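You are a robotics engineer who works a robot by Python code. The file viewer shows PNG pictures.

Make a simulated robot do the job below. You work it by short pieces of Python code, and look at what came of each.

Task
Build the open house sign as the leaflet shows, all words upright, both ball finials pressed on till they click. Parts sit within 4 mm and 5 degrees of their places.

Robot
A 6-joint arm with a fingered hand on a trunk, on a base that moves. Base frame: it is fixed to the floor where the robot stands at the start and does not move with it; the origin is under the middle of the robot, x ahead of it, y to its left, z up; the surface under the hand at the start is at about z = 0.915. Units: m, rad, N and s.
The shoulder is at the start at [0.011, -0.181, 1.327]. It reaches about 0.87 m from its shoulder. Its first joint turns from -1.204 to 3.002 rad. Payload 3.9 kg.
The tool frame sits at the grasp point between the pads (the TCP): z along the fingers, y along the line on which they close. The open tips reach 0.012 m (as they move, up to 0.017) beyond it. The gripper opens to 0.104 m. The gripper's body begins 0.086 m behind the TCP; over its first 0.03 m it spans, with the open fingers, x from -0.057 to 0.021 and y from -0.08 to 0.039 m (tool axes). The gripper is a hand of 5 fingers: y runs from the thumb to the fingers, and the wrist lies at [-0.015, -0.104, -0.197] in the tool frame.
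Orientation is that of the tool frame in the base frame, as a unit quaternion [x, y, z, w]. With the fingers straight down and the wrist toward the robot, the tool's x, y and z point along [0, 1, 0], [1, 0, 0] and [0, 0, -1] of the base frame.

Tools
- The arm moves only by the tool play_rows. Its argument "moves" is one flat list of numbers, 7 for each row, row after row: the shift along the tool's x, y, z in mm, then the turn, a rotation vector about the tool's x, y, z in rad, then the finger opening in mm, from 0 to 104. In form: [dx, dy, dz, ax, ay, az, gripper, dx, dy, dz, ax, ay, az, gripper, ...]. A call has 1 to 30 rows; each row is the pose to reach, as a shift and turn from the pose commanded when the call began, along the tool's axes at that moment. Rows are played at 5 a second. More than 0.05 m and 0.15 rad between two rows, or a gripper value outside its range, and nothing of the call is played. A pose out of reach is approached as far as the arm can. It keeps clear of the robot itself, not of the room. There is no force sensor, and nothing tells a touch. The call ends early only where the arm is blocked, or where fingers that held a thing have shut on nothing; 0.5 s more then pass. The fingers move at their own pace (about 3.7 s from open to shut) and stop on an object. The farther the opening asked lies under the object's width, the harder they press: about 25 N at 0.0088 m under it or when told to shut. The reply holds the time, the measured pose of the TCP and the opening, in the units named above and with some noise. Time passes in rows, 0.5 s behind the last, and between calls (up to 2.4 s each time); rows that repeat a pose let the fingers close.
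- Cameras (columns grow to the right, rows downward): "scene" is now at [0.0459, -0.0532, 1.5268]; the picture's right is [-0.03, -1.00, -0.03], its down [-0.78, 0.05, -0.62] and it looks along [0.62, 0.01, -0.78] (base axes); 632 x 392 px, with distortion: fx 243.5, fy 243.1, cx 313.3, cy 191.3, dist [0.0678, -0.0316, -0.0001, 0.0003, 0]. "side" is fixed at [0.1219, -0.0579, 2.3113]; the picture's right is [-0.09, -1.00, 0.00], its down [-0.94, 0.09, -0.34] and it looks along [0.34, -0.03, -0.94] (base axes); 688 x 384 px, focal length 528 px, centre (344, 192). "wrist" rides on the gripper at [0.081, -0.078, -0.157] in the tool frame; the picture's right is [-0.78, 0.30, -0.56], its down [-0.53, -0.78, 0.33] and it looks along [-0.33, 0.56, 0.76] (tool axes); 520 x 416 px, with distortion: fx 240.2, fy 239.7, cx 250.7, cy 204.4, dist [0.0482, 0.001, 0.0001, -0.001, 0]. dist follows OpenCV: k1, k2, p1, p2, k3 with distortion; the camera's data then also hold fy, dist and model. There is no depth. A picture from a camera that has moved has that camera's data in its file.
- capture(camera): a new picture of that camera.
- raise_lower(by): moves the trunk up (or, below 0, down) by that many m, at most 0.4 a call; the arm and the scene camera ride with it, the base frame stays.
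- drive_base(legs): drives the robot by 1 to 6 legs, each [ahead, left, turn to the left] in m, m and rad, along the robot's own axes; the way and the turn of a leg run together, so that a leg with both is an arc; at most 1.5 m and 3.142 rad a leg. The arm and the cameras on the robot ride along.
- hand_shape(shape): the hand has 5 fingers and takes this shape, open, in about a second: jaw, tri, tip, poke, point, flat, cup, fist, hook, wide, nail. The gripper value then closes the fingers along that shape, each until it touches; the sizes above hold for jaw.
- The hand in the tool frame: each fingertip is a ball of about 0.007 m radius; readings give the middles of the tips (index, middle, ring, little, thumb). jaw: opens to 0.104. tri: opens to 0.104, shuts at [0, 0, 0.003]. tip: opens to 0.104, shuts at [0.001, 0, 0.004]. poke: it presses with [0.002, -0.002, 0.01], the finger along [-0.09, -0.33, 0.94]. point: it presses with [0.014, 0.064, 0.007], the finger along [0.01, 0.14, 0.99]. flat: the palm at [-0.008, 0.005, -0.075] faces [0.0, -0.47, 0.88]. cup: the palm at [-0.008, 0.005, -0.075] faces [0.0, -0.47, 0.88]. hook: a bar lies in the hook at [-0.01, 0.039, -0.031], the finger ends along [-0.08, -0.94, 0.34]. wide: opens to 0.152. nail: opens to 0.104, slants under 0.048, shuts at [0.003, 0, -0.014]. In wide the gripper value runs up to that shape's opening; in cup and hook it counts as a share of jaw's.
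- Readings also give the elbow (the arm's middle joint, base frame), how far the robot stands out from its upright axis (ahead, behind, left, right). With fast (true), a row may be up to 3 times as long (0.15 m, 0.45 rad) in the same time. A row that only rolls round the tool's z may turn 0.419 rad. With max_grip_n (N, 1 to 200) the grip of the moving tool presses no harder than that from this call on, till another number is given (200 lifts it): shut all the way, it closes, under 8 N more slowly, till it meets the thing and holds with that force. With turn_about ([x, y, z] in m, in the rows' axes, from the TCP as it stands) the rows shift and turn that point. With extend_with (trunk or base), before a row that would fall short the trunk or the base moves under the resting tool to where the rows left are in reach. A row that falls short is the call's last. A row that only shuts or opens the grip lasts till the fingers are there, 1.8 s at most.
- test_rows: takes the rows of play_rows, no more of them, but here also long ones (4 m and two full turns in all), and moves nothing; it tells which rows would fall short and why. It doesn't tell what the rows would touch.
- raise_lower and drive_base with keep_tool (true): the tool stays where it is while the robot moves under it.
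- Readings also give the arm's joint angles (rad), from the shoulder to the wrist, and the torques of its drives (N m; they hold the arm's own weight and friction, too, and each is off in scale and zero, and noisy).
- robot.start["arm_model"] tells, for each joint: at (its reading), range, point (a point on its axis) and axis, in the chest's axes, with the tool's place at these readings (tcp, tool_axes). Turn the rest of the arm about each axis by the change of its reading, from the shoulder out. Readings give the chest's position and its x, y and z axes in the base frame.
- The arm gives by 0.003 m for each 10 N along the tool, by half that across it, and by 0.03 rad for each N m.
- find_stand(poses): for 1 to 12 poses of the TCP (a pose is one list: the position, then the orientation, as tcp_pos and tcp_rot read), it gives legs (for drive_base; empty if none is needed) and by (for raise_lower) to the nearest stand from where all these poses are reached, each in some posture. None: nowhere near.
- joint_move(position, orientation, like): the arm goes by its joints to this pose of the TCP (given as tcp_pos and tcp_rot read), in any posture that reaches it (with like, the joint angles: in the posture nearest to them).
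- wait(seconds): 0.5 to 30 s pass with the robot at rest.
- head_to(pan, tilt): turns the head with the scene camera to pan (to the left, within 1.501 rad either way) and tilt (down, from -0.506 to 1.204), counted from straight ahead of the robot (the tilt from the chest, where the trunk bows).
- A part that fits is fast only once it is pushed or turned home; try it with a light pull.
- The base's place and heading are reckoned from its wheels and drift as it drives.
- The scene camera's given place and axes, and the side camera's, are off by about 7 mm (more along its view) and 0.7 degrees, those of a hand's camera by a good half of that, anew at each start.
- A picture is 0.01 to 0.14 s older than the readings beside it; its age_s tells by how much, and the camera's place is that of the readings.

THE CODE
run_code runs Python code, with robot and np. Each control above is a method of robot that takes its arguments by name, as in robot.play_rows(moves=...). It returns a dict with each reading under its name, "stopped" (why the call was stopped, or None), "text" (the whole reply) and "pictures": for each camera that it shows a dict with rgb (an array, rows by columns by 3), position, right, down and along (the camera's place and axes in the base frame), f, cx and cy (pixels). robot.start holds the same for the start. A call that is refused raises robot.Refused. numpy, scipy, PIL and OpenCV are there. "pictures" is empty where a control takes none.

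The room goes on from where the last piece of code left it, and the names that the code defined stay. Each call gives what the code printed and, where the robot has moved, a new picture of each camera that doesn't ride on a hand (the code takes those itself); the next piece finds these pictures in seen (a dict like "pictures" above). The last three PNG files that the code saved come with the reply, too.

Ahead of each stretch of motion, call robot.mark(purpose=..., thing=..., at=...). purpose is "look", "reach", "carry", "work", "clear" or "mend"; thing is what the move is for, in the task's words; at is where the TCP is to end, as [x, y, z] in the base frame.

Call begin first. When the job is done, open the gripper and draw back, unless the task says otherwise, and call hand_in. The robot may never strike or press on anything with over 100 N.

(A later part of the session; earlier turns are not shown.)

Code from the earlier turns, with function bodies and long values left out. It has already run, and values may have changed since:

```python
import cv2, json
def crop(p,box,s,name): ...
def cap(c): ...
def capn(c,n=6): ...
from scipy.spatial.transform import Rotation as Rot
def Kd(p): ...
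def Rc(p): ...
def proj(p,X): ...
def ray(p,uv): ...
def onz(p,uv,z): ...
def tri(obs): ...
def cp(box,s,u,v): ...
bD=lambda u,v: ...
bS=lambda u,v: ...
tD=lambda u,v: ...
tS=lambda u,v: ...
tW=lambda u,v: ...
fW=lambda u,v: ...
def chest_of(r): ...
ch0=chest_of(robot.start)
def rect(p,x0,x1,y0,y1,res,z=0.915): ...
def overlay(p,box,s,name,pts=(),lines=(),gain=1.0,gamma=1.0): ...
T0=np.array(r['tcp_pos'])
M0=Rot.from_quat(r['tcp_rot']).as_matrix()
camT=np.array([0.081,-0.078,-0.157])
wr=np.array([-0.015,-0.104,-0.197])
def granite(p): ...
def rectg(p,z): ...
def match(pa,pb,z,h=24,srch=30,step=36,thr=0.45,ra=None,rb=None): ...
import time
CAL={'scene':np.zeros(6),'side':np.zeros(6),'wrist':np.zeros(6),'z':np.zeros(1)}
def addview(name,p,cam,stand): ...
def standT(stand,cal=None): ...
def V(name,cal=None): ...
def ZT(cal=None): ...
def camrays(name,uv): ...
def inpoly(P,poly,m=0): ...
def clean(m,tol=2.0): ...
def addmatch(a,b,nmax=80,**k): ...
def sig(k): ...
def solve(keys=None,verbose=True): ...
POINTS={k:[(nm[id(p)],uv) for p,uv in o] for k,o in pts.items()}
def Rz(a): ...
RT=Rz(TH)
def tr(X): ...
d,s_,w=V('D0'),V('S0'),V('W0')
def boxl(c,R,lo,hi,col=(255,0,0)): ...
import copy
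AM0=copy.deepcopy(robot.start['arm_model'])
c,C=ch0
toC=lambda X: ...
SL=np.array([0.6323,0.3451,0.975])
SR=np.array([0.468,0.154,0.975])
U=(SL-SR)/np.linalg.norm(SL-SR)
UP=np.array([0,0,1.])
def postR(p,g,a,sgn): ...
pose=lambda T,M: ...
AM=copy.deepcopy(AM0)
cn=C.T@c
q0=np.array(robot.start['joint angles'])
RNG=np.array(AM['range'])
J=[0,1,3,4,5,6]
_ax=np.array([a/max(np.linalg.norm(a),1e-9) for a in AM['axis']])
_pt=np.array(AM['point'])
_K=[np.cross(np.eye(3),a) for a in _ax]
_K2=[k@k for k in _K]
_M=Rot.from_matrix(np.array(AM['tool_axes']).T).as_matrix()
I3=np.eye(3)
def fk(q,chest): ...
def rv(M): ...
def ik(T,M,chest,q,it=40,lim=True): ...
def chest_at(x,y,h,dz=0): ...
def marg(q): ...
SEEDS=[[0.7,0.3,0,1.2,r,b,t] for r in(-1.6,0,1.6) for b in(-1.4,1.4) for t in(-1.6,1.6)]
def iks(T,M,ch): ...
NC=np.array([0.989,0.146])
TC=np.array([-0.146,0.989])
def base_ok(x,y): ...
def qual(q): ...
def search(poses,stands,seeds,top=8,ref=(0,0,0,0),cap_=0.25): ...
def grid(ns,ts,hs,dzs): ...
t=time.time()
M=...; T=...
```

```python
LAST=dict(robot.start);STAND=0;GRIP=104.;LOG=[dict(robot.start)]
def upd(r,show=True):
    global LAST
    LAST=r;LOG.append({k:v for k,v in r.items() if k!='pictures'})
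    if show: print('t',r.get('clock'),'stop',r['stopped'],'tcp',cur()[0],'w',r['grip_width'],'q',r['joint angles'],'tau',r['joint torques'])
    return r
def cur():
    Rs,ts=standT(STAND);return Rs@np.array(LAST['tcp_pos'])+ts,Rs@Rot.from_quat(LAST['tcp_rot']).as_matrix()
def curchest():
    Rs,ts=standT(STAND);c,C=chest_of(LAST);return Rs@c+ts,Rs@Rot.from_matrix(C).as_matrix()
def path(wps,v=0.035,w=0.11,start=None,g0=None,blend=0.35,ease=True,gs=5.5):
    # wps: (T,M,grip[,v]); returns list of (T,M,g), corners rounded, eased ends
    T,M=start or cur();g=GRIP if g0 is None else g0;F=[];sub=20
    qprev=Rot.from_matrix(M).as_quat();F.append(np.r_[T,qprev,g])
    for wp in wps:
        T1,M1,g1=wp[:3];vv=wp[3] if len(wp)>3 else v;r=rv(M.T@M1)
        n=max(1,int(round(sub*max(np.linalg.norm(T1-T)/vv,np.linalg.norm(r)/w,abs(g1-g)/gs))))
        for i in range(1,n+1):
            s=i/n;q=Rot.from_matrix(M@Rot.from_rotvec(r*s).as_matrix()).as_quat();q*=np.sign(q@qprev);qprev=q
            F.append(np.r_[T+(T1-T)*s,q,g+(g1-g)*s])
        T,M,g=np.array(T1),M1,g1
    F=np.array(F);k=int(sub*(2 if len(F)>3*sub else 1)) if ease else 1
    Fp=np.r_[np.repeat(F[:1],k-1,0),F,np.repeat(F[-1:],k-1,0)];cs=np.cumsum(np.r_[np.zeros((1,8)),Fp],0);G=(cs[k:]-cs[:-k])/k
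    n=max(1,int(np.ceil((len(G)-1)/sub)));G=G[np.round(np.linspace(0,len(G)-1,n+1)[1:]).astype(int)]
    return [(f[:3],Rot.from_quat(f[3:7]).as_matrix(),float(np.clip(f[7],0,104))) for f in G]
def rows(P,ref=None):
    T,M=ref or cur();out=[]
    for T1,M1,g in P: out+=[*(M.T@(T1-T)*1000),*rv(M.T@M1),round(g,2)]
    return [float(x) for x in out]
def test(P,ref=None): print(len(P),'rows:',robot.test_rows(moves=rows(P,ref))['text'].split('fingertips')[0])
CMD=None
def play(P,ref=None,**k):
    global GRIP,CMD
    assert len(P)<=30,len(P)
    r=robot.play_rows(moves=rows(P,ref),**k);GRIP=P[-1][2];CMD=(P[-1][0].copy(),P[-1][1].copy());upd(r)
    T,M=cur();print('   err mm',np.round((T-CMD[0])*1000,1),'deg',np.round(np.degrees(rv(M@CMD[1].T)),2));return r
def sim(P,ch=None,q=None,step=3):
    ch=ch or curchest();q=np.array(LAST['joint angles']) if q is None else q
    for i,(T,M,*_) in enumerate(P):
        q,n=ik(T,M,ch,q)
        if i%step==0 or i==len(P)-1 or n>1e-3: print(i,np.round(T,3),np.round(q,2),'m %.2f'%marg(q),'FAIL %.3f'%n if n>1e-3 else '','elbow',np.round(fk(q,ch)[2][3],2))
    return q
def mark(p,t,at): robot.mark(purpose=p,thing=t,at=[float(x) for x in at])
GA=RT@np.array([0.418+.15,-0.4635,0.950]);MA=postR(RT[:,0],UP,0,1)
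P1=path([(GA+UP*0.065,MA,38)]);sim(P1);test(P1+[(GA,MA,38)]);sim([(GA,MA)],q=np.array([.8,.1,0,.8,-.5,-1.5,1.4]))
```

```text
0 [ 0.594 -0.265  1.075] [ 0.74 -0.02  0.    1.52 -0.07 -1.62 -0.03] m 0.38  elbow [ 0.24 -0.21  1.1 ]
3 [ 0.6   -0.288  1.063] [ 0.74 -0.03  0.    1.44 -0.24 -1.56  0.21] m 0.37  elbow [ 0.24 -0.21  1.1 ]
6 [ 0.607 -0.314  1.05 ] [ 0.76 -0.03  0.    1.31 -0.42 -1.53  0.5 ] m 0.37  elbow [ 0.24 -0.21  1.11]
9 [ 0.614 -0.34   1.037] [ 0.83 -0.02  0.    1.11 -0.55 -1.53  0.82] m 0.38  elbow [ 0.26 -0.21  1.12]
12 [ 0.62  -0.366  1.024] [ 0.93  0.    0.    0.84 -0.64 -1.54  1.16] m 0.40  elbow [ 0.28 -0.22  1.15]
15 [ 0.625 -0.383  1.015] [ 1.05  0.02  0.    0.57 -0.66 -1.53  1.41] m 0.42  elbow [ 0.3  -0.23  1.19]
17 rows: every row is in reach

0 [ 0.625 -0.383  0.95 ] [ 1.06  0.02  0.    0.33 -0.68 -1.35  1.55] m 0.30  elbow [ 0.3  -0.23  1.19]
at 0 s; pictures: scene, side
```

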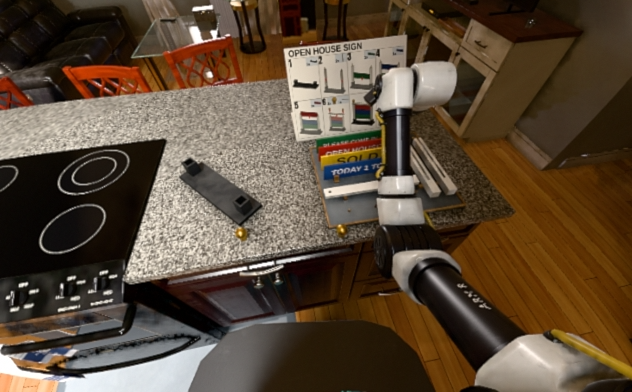

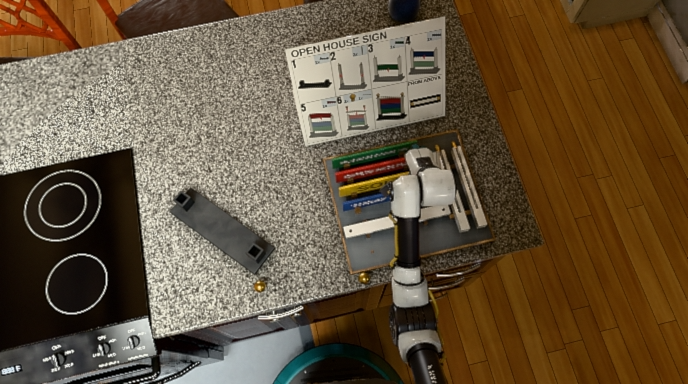

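```python
def body(q,ch):
    T,M,P,A=fk(q,ch)
    fe=P[4]+A[4]*((P[5]-P[4])@A[4])
    B=[(P[3],0.06,'elbow'),(P[4],0.045,'fore0'),(fe,0.048,'foreend'),(P[5],0.05,'wrist'),(P[6],0.04,'flange'),(T+M@camT,0.022,'cam'),(T+M@np.array([-0.018,-0.02,-0.1]),0.05,'palm')]
    B+=[(P[4]+(fe-P[4])*s,0.032,'fore') for s in(.25,.5,.75)]
    return B
def clr(q,ch,obs=()):
    best=(9,'')
    for X,r,n in body(q,ch):
        dn=max(0,0.331-NC@X[:2]) if TC@X[:2]<0.37 else max(0,0.29-NC@X[:2])
        best=min(best,(np.hypot(dn,max(0,X[2]-0.915))-r,n+'-counter'))
        for (o,top,ro,on) in obs:
            best=min(best,(np.hypot(max(0,np.linalg.norm(X[:2]-o[:2])-ro),max(0,X[2]-top))-r,n+'-'+on))
    return round(float(best[0]),3),best[1]
B1=np.array([0.381,0.149,0.9433]);B2=np.array([0.378,-0.123,0.943])
OBS=[(SL,0.975,0.028,'sockL'),(SR,0.975,0.028,'sockR'),(B1,0.96,0.016,'ball1'),(B2,0.96,0.016,'ball2')]
for adeg,h in((0,0.14),(0,0.15)):
    a=np.radians(adeg)
    for nme,sgn,Sx,g,ob in(('SL',1,SL,-U,OBS),('SR',-1,SR,U,OBS+[(SL,1.19,0.018,'postL')])):
        T=Sx+UP*(h-0.05);M=postR(UP,g,a,sgn);print('place',nme,adeg,h,sgn)
        o=search([(T,M),(T+UP*0.08,M)],grid([-.15,-.1,-.07,-.03,0],np.arange(0,.7,.05),np.arange(0,1.4,.1),[0,-.05] if sgn<0 else [0]),[[.7,.2,0,1,-1.2,-1.,2.4 if sgn>0 else 0]],0,cap_=.3)
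        for e in o[:7]:
            ch=chest_at(*e[2]);print('  m %.2f'%e[1],np.round(e[2],2),np.round(e[3][0],2),np.round(e[3][1],2),clr(e[3][0],ch,ob),[round(b[0][2],2) for b in body(e[3][0],ch)[:4]])
```

```text
place SL 0 0.14 1
  m 0.11 [-0.16  0.63  0.3   0.  ] [ 0.69  0.52  0.    0.46 -0.51  0.51  2.43] [ 0.61  0.62  0.    0.77 -0.83  0.36  2.89] (0.04, 'foreend-counter') [np.float64(1.13), np.float64(1.07), np.float64(1.0), np.float64(1.05)]
  m 0.00 [-0.14  0.48  0.    0.  ] [ 0.82 -0.02  0.    0.48 -0.66  0.33  2.19] [ 0.78  0.05  0.    0.75 -1.35  0.25  2.95] (0.051, 'foreend-counter') [np.float64(1.12), np.float64(1.07), np.float64(1.01), np.float64(1.05)]
  m 0.03 [-0.19  0.58  0.3   0.  ] [ 0.79  0.42  0.    0.38 -0.49  0.47  2.31] [ 0.7   0.51  0.    0.71 -0.9   0.31  2.85] (0.045, 'foreend-counter') [np.float64(1.14), np.float64(1.08), np.float64(1.01), np.float64(1.05)]
  m 0.02 [-0.18  0.53  0.2   0.  ] [ 0.84  0.24  0.    0.41 -0.52  0.4   2.22] [ 0.77  0.32  0.    0.71 -1.07  0.27  2.86] (0.05, 'foreend-counter') [np.float64(1.13), np.float64(1.08), np.float64(1.01), np.float64(1.05)]
  m 0.02 [-0.16  0.58  0.2   0.  ] [ 0.72  0.35  0.    0.54 -0.62  0.42  2.42] [ 0.68  0.43  0.    0.79 -1.08  0.32  2.98] (0.041, 'foreend-counter') [np.float64(1.11), np.float64(1.06), np.float64(1.0), np.float64(1.05)]
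  m 0.01 [-0.16  0.63  0.4   0.  ] [ 0.5   0.63  0.    0.67 -0.33  0.41  2.42] [ 0.43  0.75  0.    0.91 -0.58  0.26  2.82] (0.041, 'foreend-counter') [np.float64(1.11), np.float64(1.06), np.float64(1.0), np.float64(1.05)]
  m 0.01 [-0.19  0.63  0.5   0.  ] [ 0.54  0.7   0.    0.51 -0.23  0.48  2.36] [ 0.41  0.82  0.    0.85 -0.35  0.26  2.65] (0.043, 'foreend-counter') [np.float64(1.13), np.float64(1.07), np.float64(1.01), np.float64(1.05)]
place SR 0 0.14 -1
  m 0.23 [-0.15  0.53  0.5  -0.05] [ 0.74  0.49  0.    0.64 -1.19 -1.75  0.12] [ 0.78  0.53  0.    0.83 -1.22 -1.78 -0.1 ] (0.047, 'cam-counter') [np.float64(1.08), np.float64(1.04), np.float64(1.02), np.float64(1.08)]
  m 0.23 [-0.16  0.58  0.6  -0.05] [ 0.6   0.68  0.    0.69 -1.   -1.72  0.13] [ 0.63  0.76  0.    0.87 -0.99 -1.78 -0.07] (0.047, 'cam-counter') [np.float64(1.08), np.float64(1.05), np.float64(1.02), np.float64(1.08)]
  m 0.23 [-0.16  0.63  0.7  -0.05] [ 0.42  0.88  0.    0.69 -0.75 -1.68  0.19] [ 0.4   0.99  0.    0.89 -0.68 -1.78  0.02] (0.047, 'cam-counter') [np.float64(1.1), np.float64(1.06), np.float64(1.02), np.float64(1.08)]
  m 0.17 [-0.14  0.48  0.4  -0.05] [ 0.87  0.29  0.    0.52 -1.35 -1.78  0.16] [ 0.9   0.32  0.    0.73 -1.39 -1.8  -0.08] (0.047, 'cam-counter') [np.float64(1.1), np.float64(1.05), np.float64(1.02), np.float64(1.08)]
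  m 0.19 [-0.16  0.58  0.5  -0.05] [ 0.77  0.56  0.    0.54 -1.16 -1.65  0.17] [ 0.79  0.61  0.    0.75 -1.16 -1.7  -0.06] (0.047, 'cam-counter') [np.float64(1.1), np.float64(1.05), np.float64(1.02), np.float64(1.08)]
  m 0.17 [-0.15  0.53  0.6   0.  ] [ 0.62  0.56  0.    0.6  -1.06 -1.76  0.24] [ 0.61  0.64  0.    0.86 -1.06 -1.83  0.01] (0.047, 'cam-counter') [np.float64(1.12), np.float64(1.07), np.float64(1.02), np.float64(1.08)]
  m 0.15 [-0.13  0.43  0.4  -0.05] [ 0.88  0.21  0.    0.53 -1.39 -1.85  0.16] [ 0.91  0.23  0.    0.73 -1.45 -1.86 -0.09] (0.047, 'cam-counter') [np.float64(1.09), np.float64(1.05), np.float64(1.02), np.float64(1.08)]
place SL 0 0.15 1
  m 0.01 [-0.03  0.2   0.6   0.  ] [ 0.22  0.03  0.    1.41 -1.4  -0.38  2.99] [ 0.29 -0.06  0.    1.63 -0.92 -0.51  2.37] (0.036, 'foreend-counter') [np.float64(1.01), np.float64(0.99), np.float64(1.0), np.float64(1.06)]
  m 0.00 [-0.03  0.2   0.7   0.  ] [ 0.16  0.14  0.    1.48 -1.31 -0.48  3.  ] [ 0.23  0.08  0.    1.7  -0.91 -0.6   2.48] (0.03, 'fore-ball1') [np.float64(1.01), np.float64(0.99), np.float64(1.0), np.float64(1.06)]
  m 0.05 [-0.19  0.58  0.3   0.  ] [ 0.76  0.43  0.    0.46 -0.53  0.43  2.37] [ 0.7   0.52  0.    0.74 -0.97  0.3   2.92] (0.053, 'foreend-counter') [np.float64(1.13), np.float64(1.08), np.float64(1.02), np.float64(1.06)]
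  m 0.05 [-0.16  0.63  0.3   0.  ] [ 0.67  0.53  0.    0.52 -0.54  0.48  2.49] [ 0.61  0.63  0.    0.79 -0.89  0.35  2.95] (0.048, 'foreend-counter') [np.float64(1.12), np.float64(1.07), np.float64(1.01), np.float64(1.06)]
  m 0.01 [-0.18  0.53  0.2   0.  ] [ 0.81  0.25  0.    0.47 -0.58  0.36  2.29] [ 0.77  0.33  0.    0.73 -1.16  0.26  2.96] (0.056, 'foreend-counter') [np.float64(1.13), np.float64(1.07), np.float64(1.02), np.float64(1.06)]
  m 0.00 [-0.16  0.58  0.1   0.  ] [ 0.87  0.24  0.    0.35 -0.69  0.48  2.36] [ 0.8   0.32  0.    0.68 -1.17  0.37  2.95] (0.053, 'foreend-counter') [np.float64(1.14), np.float64(1.08), np.float64(1.02), np.float64(1.06)]
  m 0.00 [-0.16  0.63  0.4   0.  ] [ 0.48  0.65  0.    0.71 -0.35  0.38  2.46] [ 0.43  0.77  0.    0.93 -0.63  0.25  2.88] (0.049, 'foreend-counter') [np.float64(1.11), np.float64(1.06), np.float64(1.01), np.float64(1.06)]
place SR 0 0.15 -1
  m 0.23 [-0.15  0.53  0.5  -0.05] [ 0.74  0.49  0.    0.67 -1.2  -1.75  0.09] [ 0.79  0.54  0.    0.84 -1.22 -1.78 -0.13] (0.05, 'wrist-postL') [np.float64(1.08), np.float64(1.05), np.float64(1.03), np.float64(1.09)]
  m 0.21 [-0.14  0.48  0.4  -0.05] [ 0.87  0.3   0.    0.56 -1.35 -1.78  0.13] [ 0.91  0.32  0.    0.75 -1.4  -1.8  -0.1 ] (0.05, 'wrist-postL') [np.float64(1.1), np.float64(1.05), np.float64(1.03), np.float64(1.09)]
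  m 0.23 [-0.16  0.58  0.5  -0.05] [ 0.76  0.57  0.    0.58 -1.16 -1.66  0.14] [ 0.8   0.62  0.    0.77 -1.16 -1.7  -0.08] (0.05, 'wrist-postL') [np.float64(1.1), np.float64(1.06), np.float64(1.03), np.float64(1.09)]
  m 0.23 [-0.16  0.58  0.6  -0.05] [ 0.6   0.69  0.    0.72 -0.99 -1.73  0.1 ] [ 0.64  0.77  0.    0.89 -1.   -1.78 -0.1 ] (0.05, 'wrist-postL') [np.float64(1.08), np.float64(1.05), np.float64(1.03), np.float64(1.09)]
  m 0.23 [-0.16  0.63  0.6  -0.05] [ 0.64  0.76  0.    0.58 -0.97 -1.61  0.16] [ 0.65  0.83  0.    0.78 -0.95 -1.68 -0.04] (0.05, 'wrist-postL') [np.float64(1.1), np.float64(1.06), np.float64(1.03), np.float64(1.09)]
  m 0.22 [-0.19  0.58  0.7  -0.05] [ 0.63  0.78  0.    0.57 -0.93 -1.69  0.17] [ 0.64  0.86  0.    0.77 -0.92 -1.76 -0.03] (0.05, 'wrist-postL') [np.float64(1.1), np.float64(1.06), np.float64(1.03), np.float64(1.09)]
  m 0.22 [-0.16  0.63  0.7  -0.05] [ 0.41  0.89  0.    0.72 -0.74 -1.7   0.17] [ 0.4   1.01  0.    0.9  -0.68 -1.79 -0.  ] (0.05, 'wrist-postL') [np.float64(1.1), np.float64(1.06), np.float64(1.03), np.float64(1.09)]
at 0 s; pictures: none, as the robot has not moved
```

```python
h=0.135
GA=RT@np.array([0.418+h,-0.4635,0.949]);MA=postR(RT[:,0],UP,0,-1)
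o=search([(GA,MA),(GA+UP*0.1,MA)],grid([0.0,.012],np.arange(-.3,-.05,.02),np.arange(.2,.8,.05),[0]),[[.35,.9,0,1.3,1.5,-1.6,-1.35]],6)
st=(*(NC*0.01+TC*-0.17),0.47,0);print(st);ch=chest_at(*st)
Ts,Ms,_,_=fk(q0,ch);print(Ts)
P1=path([(GA+UP*0.10+RT@[0,0.06,0],Rz(-.2)@MA,45),(GA+UP*0.06,MA,38)],start=(Ts,Ms));sim(P1,ch,q0)
test(P1+[(GA,MA,38)],(Ts,Ms))
```

```text
m 0.26 [ 0.03 -0.12  0.45  0.  ] [ 0.38  0.93  0.    1.23  1.5  -1.67 -1.44] [ 0.43  1.08  0.    1.39  1.67 -1.75 -1.26] elb [ 0.32 -0.47  1.15]
  m 0.28 [ 0.03 -0.14  0.45  0.  ] [ 0.36  0.91  0.    1.3   1.5  -1.66 -1.38] [ 0.41  1.06  0.    1.45  1.66 -1.73 -1.2 ] elb [ 0.32 -0.49  1.15]
  m 0.29 [ 0.04 -0.16  0.45  0.  ] [ 0.34  0.89  0.    1.36  1.48 -1.64 -1.33] [ 0.41  1.04  0.    1.5   1.64 -1.72 -1.15] elb [ 0.32 -0.5   1.14]
  m 0.29 [ 0.04 -0.18  0.45  0.  ] [ 0.34  0.86  0.    1.41  1.46 -1.64 -1.28] [ 0.41  1.    0.    1.55  1.62 -1.72 -1.1 ] elb [ 0.32 -0.52  1.13]
  m 0.23 [ 0.03 -0.1   0.45  0.  ] [ 0.41  0.94  0.    1.15  1.5  -1.7  -1.5 ] [ 0.45  1.09  0.    1.32  1.66 -1.78 -1.31] elb [ 0.32 -0.45  1.16]
  m 0.26 [ 0.03 -0.18  0.5   0.  ] [ 0.3   0.93  0.    1.38  1.52 -1.59 -1.29] [ 0.35  1.09  0.    1.53  1.69 -1.65 -1.12] elb [ 0.32 -0.52  1.15]
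(np.float64(0.034710000000000005), np.float64(-0.16667), 0.47, 0)
[ 0.6821 -0.0923  1.0731]
0 [ 0.68  -0.098  1.073] [ 0.74 -0.    0.    1.53 -0.02 -1.63 -0.07] m 0.38  elbow [ 0.34 -0.21  1.1 ]
3 [ 0.66  -0.157  1.066] [ 0.62  0.22  0.    1.72  0.38 -1.72 -0.21] m 0.29  elbow [ 0.35 -0.29  1.08]
6 [ 0.638 -0.221  1.06 ] [ 0.49  0.55  0.    1.83  0.87 -1.67 -0.33] m 0.34  elbow [ 0.35 -0.41  1.09]
9 [ 0.616 -0.285  1.053] [ 0.36  0.87  0.    1.81  1.32 -1.54 -0.56] m 0.47  elbow [ 0.33 -0.5   1.14]
12 [ 0.606 -0.357  1.028] [ 0.3   1.04  0.    1.62  1.61 -1.56 -1.  ] m 0.45  elbow [ 0.32 -0.54  1.18]
14 [ 0.61  -0.385  1.009] [ 0.33  1.01  0.    1.49  1.61 -1.64 -1.19] m 0.36  elbow [ 0.33 -0.54  1.17]
16 rows: every row is in reach
at 0 s; pictures: scene, side
```

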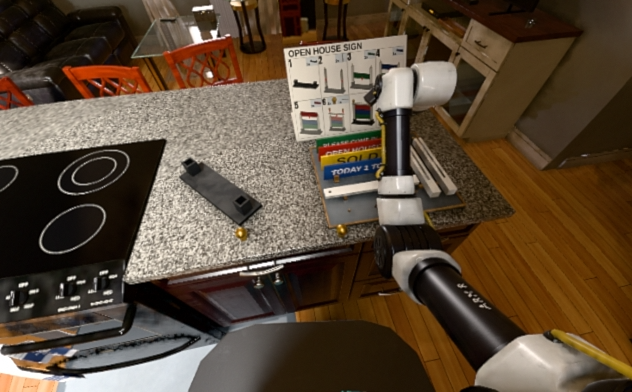

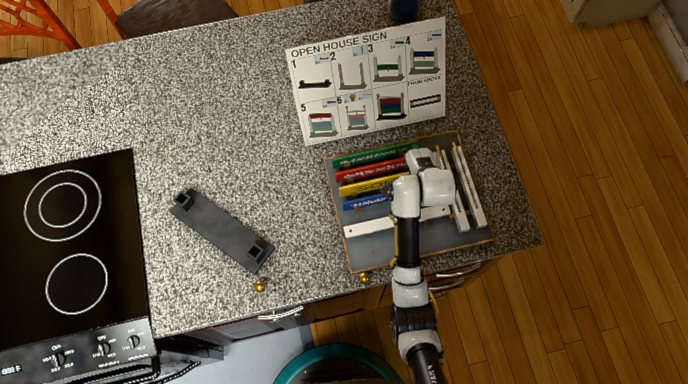

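```python
def basepose():
    Rs,ts=standT(STAND);x,y,h=LAST['robot x, y, heading'];X=Rs@[x,y,0]+ts
    return np.array([X[0],X[1],h+np.arctan2(Rs[1,0],Rs[0,0])])
def leg(a,b):
    th=b[2]-a[2];d=(Rz(-a[2])@[b[0]-a[0],b[1]-a[1],0])[:2]
    if abs(th)>1e-4:
        s,c=np.sin(th)/th,(1-np.cos(th))/th;d=np.linalg.solve([[s,-c],[c,s]],d)
    return [float(d[0]),float(d[1]),float(th)]
def legpath(a,b,n=6):
    l=leg(a,b);out=[]
    for f in np.linspace(0,1,n+1)[1:]:
        th=l[2]*f+1e-9;s,c=np.sin(th)/th,(1-np.cos(th))/th
        d=Rz(a[2])[:2,:2]@np.array([[s,-c],[c,s]])@np.array(l[:2])*f;out.append([a[0]+d[0],a[1]+d[1],a[2]+th])
    return np.array(out)
def drive(*targets,**k):
    global STAND
    a=basepose();legs=[]
    for b in targets: legs.append(leg(a,b));a=b
    r=robot.drive_base(legs=legs,**k);STAND+=1;CAL['s%d'%STAND]=CAL.get('s%d'%(STAND-1),np.zeros(3)).copy();upd(r)
    print('base',basepose(),'chest',r['chest position'],r['chest axes'][2]);return r
NV=0
def snap(*cams):
    global NV
    NV+=1;out=[]
    for c in cams:
        n={'scene':'S','side':'D','wrist':'W'}[c]+str(NV);addview(n,capn(c,5),c,STAND);out.append(n)
    print(out);return out
mark('reach','first post',GA)
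r=drive((0.03,-0.16,0.46))
snap('scene','wrist')
crop(V('W1'),(0,0,520,416),2,'a.png')
```

```text
t 2.4 stop None tcp [ 0.6723 -0.133   1.08  ] w 0.1038 q [0.74, -0.014, 0.0, 1.534, -0.035, -1.639, -0.056] tau [17.04, -0.49, 0.25, 7.83, -0.6, 0.9, -0.08]
base [ 0.0284 -0.152   0.452 ] chest [-0.0007, -0.2053, 1.3281] [0.0026, -0.0299, 0.9995]
['S1', 'W1']
at 2 s; pictures: scene, side, a.png
```

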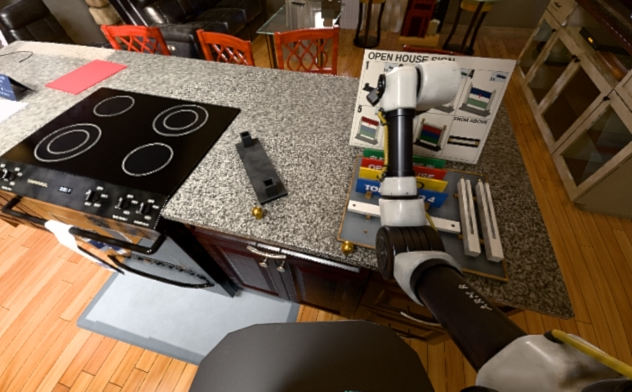

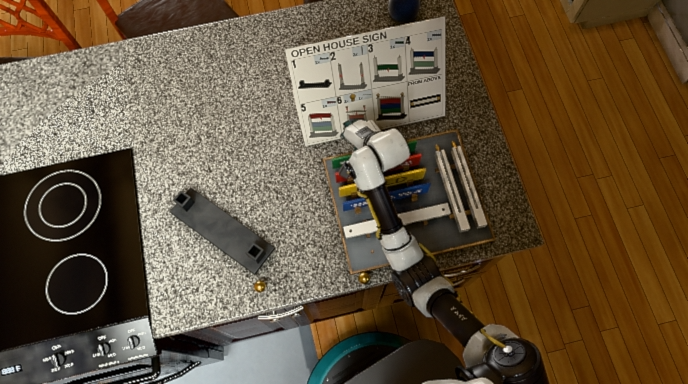

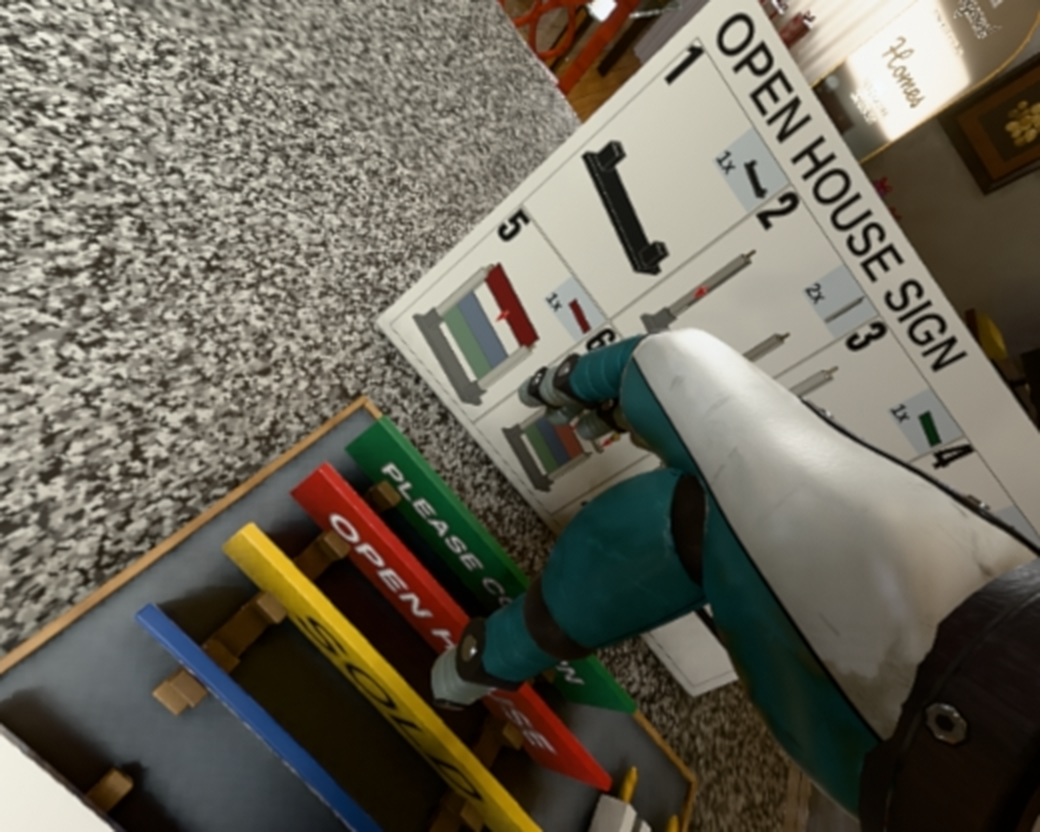

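```python
addview('D1',capn('side'),'side',0)
addmatch('S1','D0',120);addmatch('W1','D0',120,h=20,step=24);addmatch('W1','S1',h=20,step=24)
solve()
P1=path([(GA+UP*0.10+RT@[0,0.06,0],Rz(-.2)@MA,48),(GA+UP*0.05,MA,38)]);sim(P1);test(P1+[(GA,MA,38)])
```

```text
S1 D0 262 shift [-0.7254  2.78  ] [0.5645 0.414 ]
W1 D0 215 shift [1.7473 2.7214] [0.964  0.4974]
W1 S1 201 shift [ 2.216  -0.1765] [1.1825 0.6024]
   S0 D0 150 rms mm 0.35;   W0 D0 80 rms mm 0.29;   S1 D0 120 rms mm 0.41;   W1 D0 120 rms mm 0.18;   W1 S1 80 rms mm 0.45;
scene [1.6 1.9 4.3 4.6 2.3 1.4] +- [2.6 2.3 3.7 1.1 2.4 2.9]
side [ 3.1  1.7 -0.6  0.6 -9.   4.3] +- [3.  3.1 6.7 1.8 1.9 3.4]
wrist [-0.3 -1.9 -1.6  5.9 -7.9  9. ] +- [2.3 2.4 2.8 2.2 1.6 2.8]
z [-0.1] +- [3.1]
s1 [ 0.1  2.4 -0.1] +- [1.1 1.3 1.1]
0 [ 0.671 -0.135  1.079] [ 0.73  0.    0.    1.57 -0.01 -1.66 -0.07] m 0.34  elbow [ 0.34 -0.24  1.1 ]
3 [ 0.653 -0.186  1.071] [ 0.64  0.22  0.    1.73  0.38 -1.74 -0.22] m 0.26  elbow [ 0.34 -0.31  1.08]
6 [ 0.633 -0.24   1.063] [ 0.54  0.5   0.    1.8   0.83 -1.73 -0.36] m 0.28  elbow [ 0.34 -0.41  1.08]
9 [ 0.613 -0.296  1.054] [ 0.46  0.76  0.    1.78  1.23 -1.67 -0.59] m 0.33  elbow [ 0.33 -0.49  1.11]
12 [ 0.607 -0.361  1.02 ] [ 0.42  0.89  0.    1.59  1.46 -1.7  -1.  ] m 0.30  elbow [ 0.33 -0.53  1.14]
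14 [ 0.61  -0.385  0.999] [ 0.44  0.88  0.    1.47  1.46 -1.75 -1.17] m 0.26  elbow [ 0.33 -0.52  1.14]
16 rows: every row is in reach
at 2 s; pictures: scene, side
```

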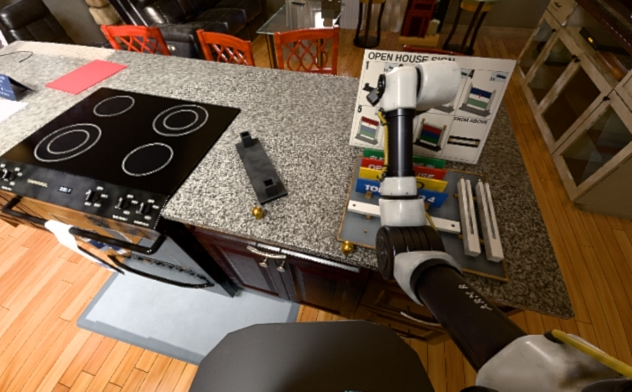

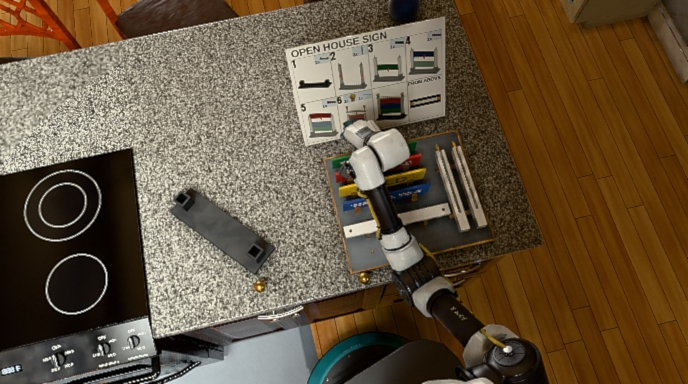

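```python
play(P1)
snap('scene','wrist','side')
def postl(foot,R,col=(255,0,0)): return boxl(foot,R,[0,-.0125,-.0125],[.236,.0125,.0125],col)
FA=RT@[0.418,-0.4635,0.9455];FB=RT@[0.418,-0.5125,0.9455]
def tips():
    T,M=cur();return T+np.array(LAST['fingertips'])@M.T
overlay(V('W2'),(0,0,520,416),2.4,'a.png',[(tips(),(0,255,0))],postl(FA,RT)+postl(FB,RT),gamma=.8)
overlay(V('S2'),(400,110,560,280),6,'b.png',[(tips(),(0,255,0))],postl(FA,RT)+postl(FB,RT))
print(LAST['fingertips'],LAST['chest position'],LAST['chest axes'])
```

```text
t 5.9 stop None tcp [ 0.6081 -0.386   1.0014] w 0.0369 q [0.445, 0.869, 0.0, 1.475, 1.442, -1.752, -1.168] tau [12.22, 9.81, 0.65, 5.66, 0.14, 0.36, -0.03]
   err mm [-2.  -0.8  2.4] deg [ 0.01 -0.11 -0.14]
['S2', 'W2', 'D2']
[[0.0056, 0.0262, 0.0037], [-0.0116, 0.0263, 0.004], [-0.027, 0.0262, 0.001], [-0.0432, 0.0284, -0.0121], [-0.0003, -0.0266, 0.0028]] [-0.0002, -0.2097, 1.3285] [[0.9034, 0.4286, 0.0117], [-0.4288, 0.9029, 0.0301], [0.0024, -0.0322, 0.9995]]
at 6 s; pictures: scene, side, a.png, b.png
```

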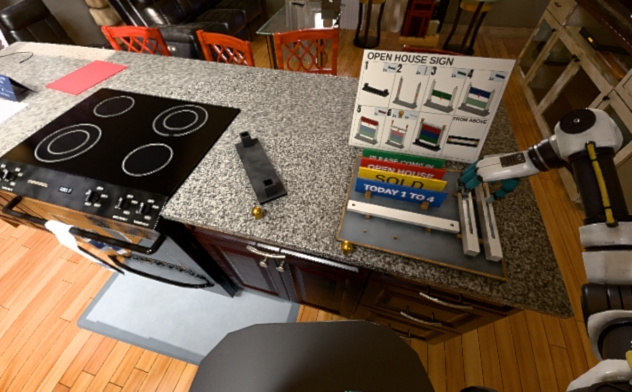

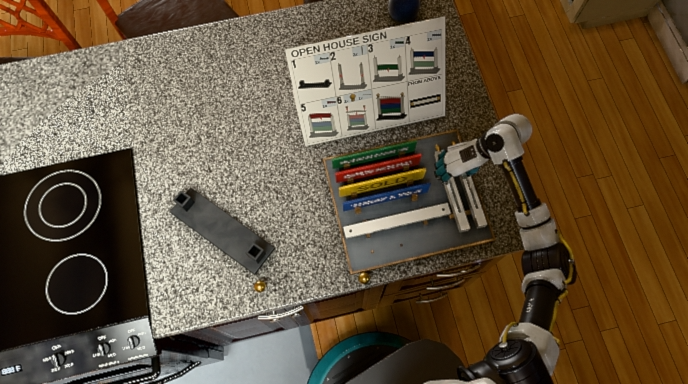

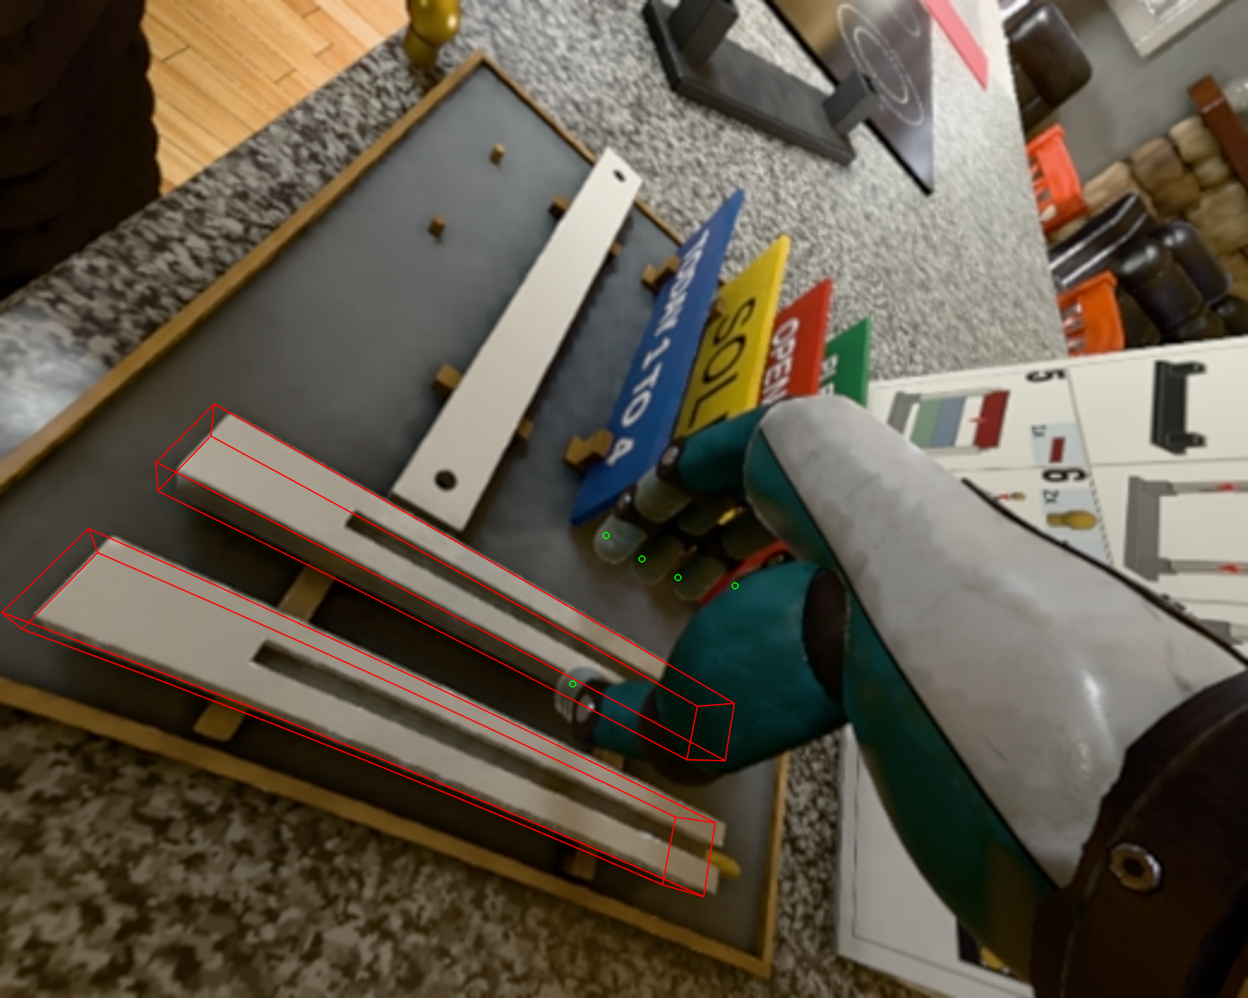

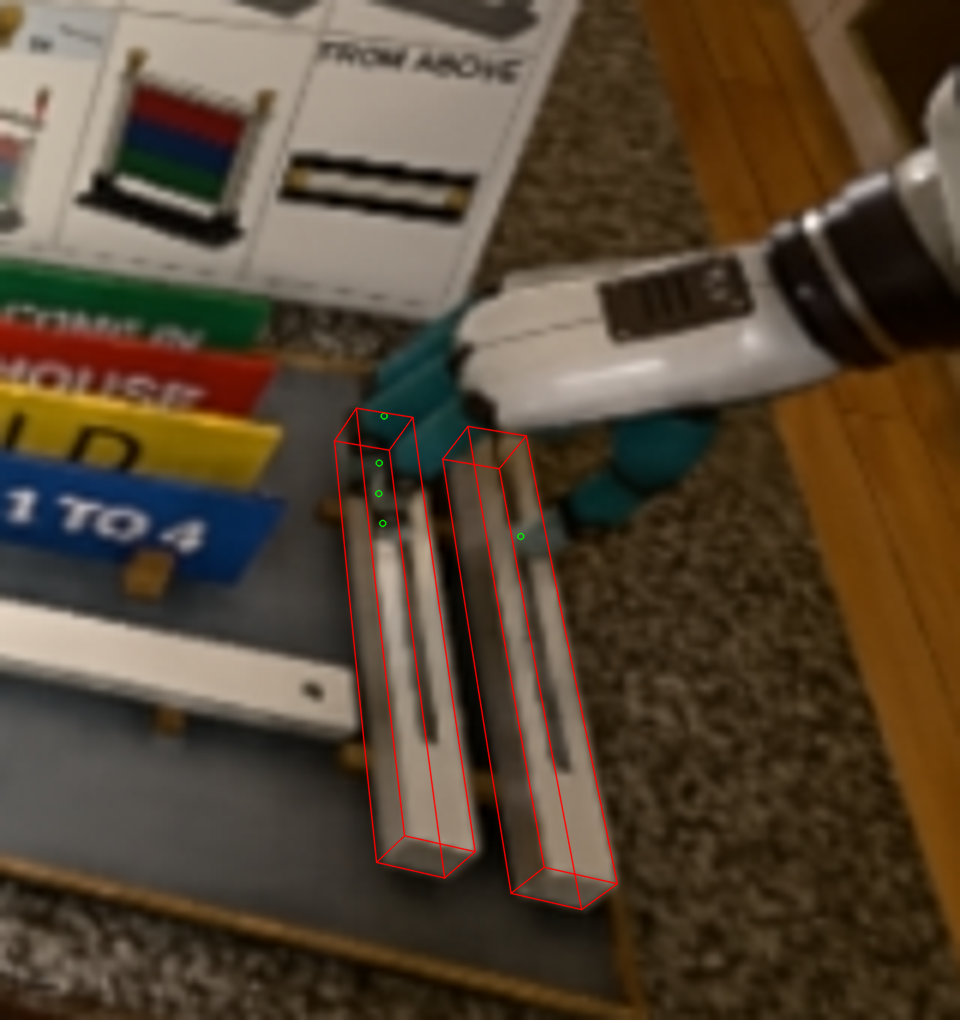

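```python
addmatch('W2','D0',100,h=16,step=14,srch=15,thr=.4);addmatch('W2','S2',100,h=16,step=14,srch=15,thr=.4);addmatch('S2','D0',80);addmatch('W2','W0',60,h=14,step=10,srch=15)
w2=lambda u,v:cp((0,0),2.4,u,v);s2=lambda u,v:cp((400,110),6,u,v)
POINTS['grA']+=[('W2',w2(350,518)),('S2',s2(433,743))];POINTS['grB']+=[('W2',w2(258,651)),('S2',s2(565,772))]
POINTS['hole1']+=[('W2',w2(620,176))];POINTS['hole2']=[('W2',w2(446,480)),('S2',s2(313,690)),('D0',tD(770,537))]
POINTS['yelTL']+=[('W2',w2(784,236)),('W1',fW(250,524))];POINTS['redTL']+=[('W2',w2(828,280)),('W1',fW(328,463))]
solve(verbose=2)
for k,o in POINTS.items(): X,e=tri([(V(n),uv) for n,uv in o]);print(k,X,tr(X),e)
overlay(V('W2'),(0,150,360,400),3.6,'a.png',[(tips(),(0,255,0))],postl(FA,RT)+postl(FB,RT),gamma=.7)
overlay(V('S2'),(445,150,545,230),11,'b.png',[(tips(),(0,255,0))],gamma=.6)
overlay(V('D2'),(420,130,510,200),12,'c.png',[(tips(),(0,255,0))],gamma=.6)
```

```text
W2 D0 726 shift [-3.3995 -2.1869] [0.6879 1.2167]
W2 S2 855 shift [-2.7293 -2.1041] [1.0731 1.6073]
S2 D0 260 shift [-0.3262  0.5311] [0.4757 0.4025]
W2 W0 none
   S0 D0 150 rms mm 0.35;   W0 D0 80 rms mm 0.29;   S1 D0 120 rms mm 0.41;   W1 D0 120 rms mm 0.18;   W1 S1 80 rms mm 0.46;   W2 D0 100 rms mm 0.71;   W2 S2 100 rms mm 0.6;   S2 D0 80 rms mm 0.39;
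scene [ 0.9  0.2  7.9  4.6  1.  -1.1] +- [2.2 1.9 3.1 0.9 2.  2.4]
side [ 1.1  1.6  6.4  1.1 -9.1  1.5] +- [2.6 2.3 4.8 1.4 1.6 2.9]
wrist [-1.8 -4.  -1.7  7.8 -8.   6.7] +- [1.6 1.2 2.  1.8 1.3 2.4]
z [1.7] +- [2.4]
v_S0 [ 0.1  0.1 -0.   0.3  0.4  0.9] +- [0.3 0.3 0.3 0.7 0.8 0.9]
v_W0 [-0.1 -0.1  0.  -0.3 -1.5  0.3] +- [0.3 0.3 0.2 0.9 0.9 0.9]
s1 [ 0.7  2.  -0.2] +- [0.9 1.  0.9]
v_S1 [ 0.  -0.   0.  -0.1 -0.2 -0.4] +- [0.3 0.2 0.3 0.7 0.7 0.8]
v_W1 [ 0.1  0.  -0.1  0.4  0.6  0.4] +- [0.3 0.3 0.2 0.8 0.8 0.8]
v_S2 [-0.1 -0.   0.  -0.1 -0.1 -0.5] +- [0.3 0.2 0.3 0.7 0.7 0.8]
v_W2 [-0.1  0.   0.1  0.4  0.4 -0.3] +- [0.3 0.3 0.3 0.9 0.8 0.8]
sockL [0.6308 0.3447 0.9765] [0.6713 0.2571 0.9765] [0.6, 0.6]
sockR [0.4681 0.1545 0.9764] [0.4846 0.0904 0.9764] [0.0, 0.0]
c1 [0.6166 0.3916 0.9263] [0.6635 0.3055 0.9263] [0.8, 0.8]
c2 [0.6759 0.3319 0.9334] [0.7142 0.2384 0.9334] [0.3, 0.3]
c3 [0.485  0.1081 0.9276] [0.4951 0.0421 0.9276] [0.9, 0.9]
c4 [0.4187 0.1634 0.9269] [0.4368 0.1058 0.9269] [0.2, 0.2]
ball1 [0.3815 0.1492 0.945 ] [0.3981 0.0967 0.945 ] [0.0, 0.0]
ball2 [ 0.3791 -0.1213  0.9412] [ 0.3595 -0.171   0.9412] [0.2, 0.2]
hole1 [ 0.5074 -0.0985  0.9468] [ 0.4896 -0.1656  0.9468] [0.4, 0.4, 0.1]
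grA [ 0.5264 -0.3951  0.9591] [ 0.4687 -0.4621  0.9591] [1.3, 0.4, 0.7, 0.4, 0.8]
grB [ 0.5328 -0.4426  0.9582] [ 0.4687 -0.51    0.9582] [0.9, 1.4, 0.8, 0.6, 1.0]
greenTL [ 0.6995 -0.0659  0.9897] [ 0.6843 -0.1591  0.9897] [0.1, 0.3, 0.3]
redTL [ 0.6571 -0.072   0.991 ] [ 0.6415 -0.1594  0.991 ] [0.7, 0.9, 1.0, 1.7, 1.4]
yelTL [ 0.6138 -0.0776  0.991 ] [ 0.5979 -0.1591  0.991 ] [1.5, 0.9, 0.8, 2.5, 1.0]
blueTL [ 0.5746 -0.0845  0.987 ] [ 0.5581 -0.1607  0.987 ] [0.3, 0.3]
pinA [ 0.7375 -0.3655  0.9417] [ 0.6819 -0.461   0.9417] [0.9, 0.9]
pinB [ 0.7445 -0.4141  0.94  ] [ 0.6824 -0.5101  0.94  ] [1.2, 1.2]
trayNL [ 0.398  -0.0902  0.9253] [ 0.3823 -0.1427  0.9253] [0.3, 0.3]
trayNR [ 0.4514 -0.4804  0.928 ] [ 0.383  -0.5366  0.928 ] [0.2, 0.2]
hole2 [ 0.5433 -0.3539  0.9463] [ 0.491  -0.4235  0.9463] [0.2, 0.4, 0.4]
at 6 s; pictures: a.png, b.png, c.png
```

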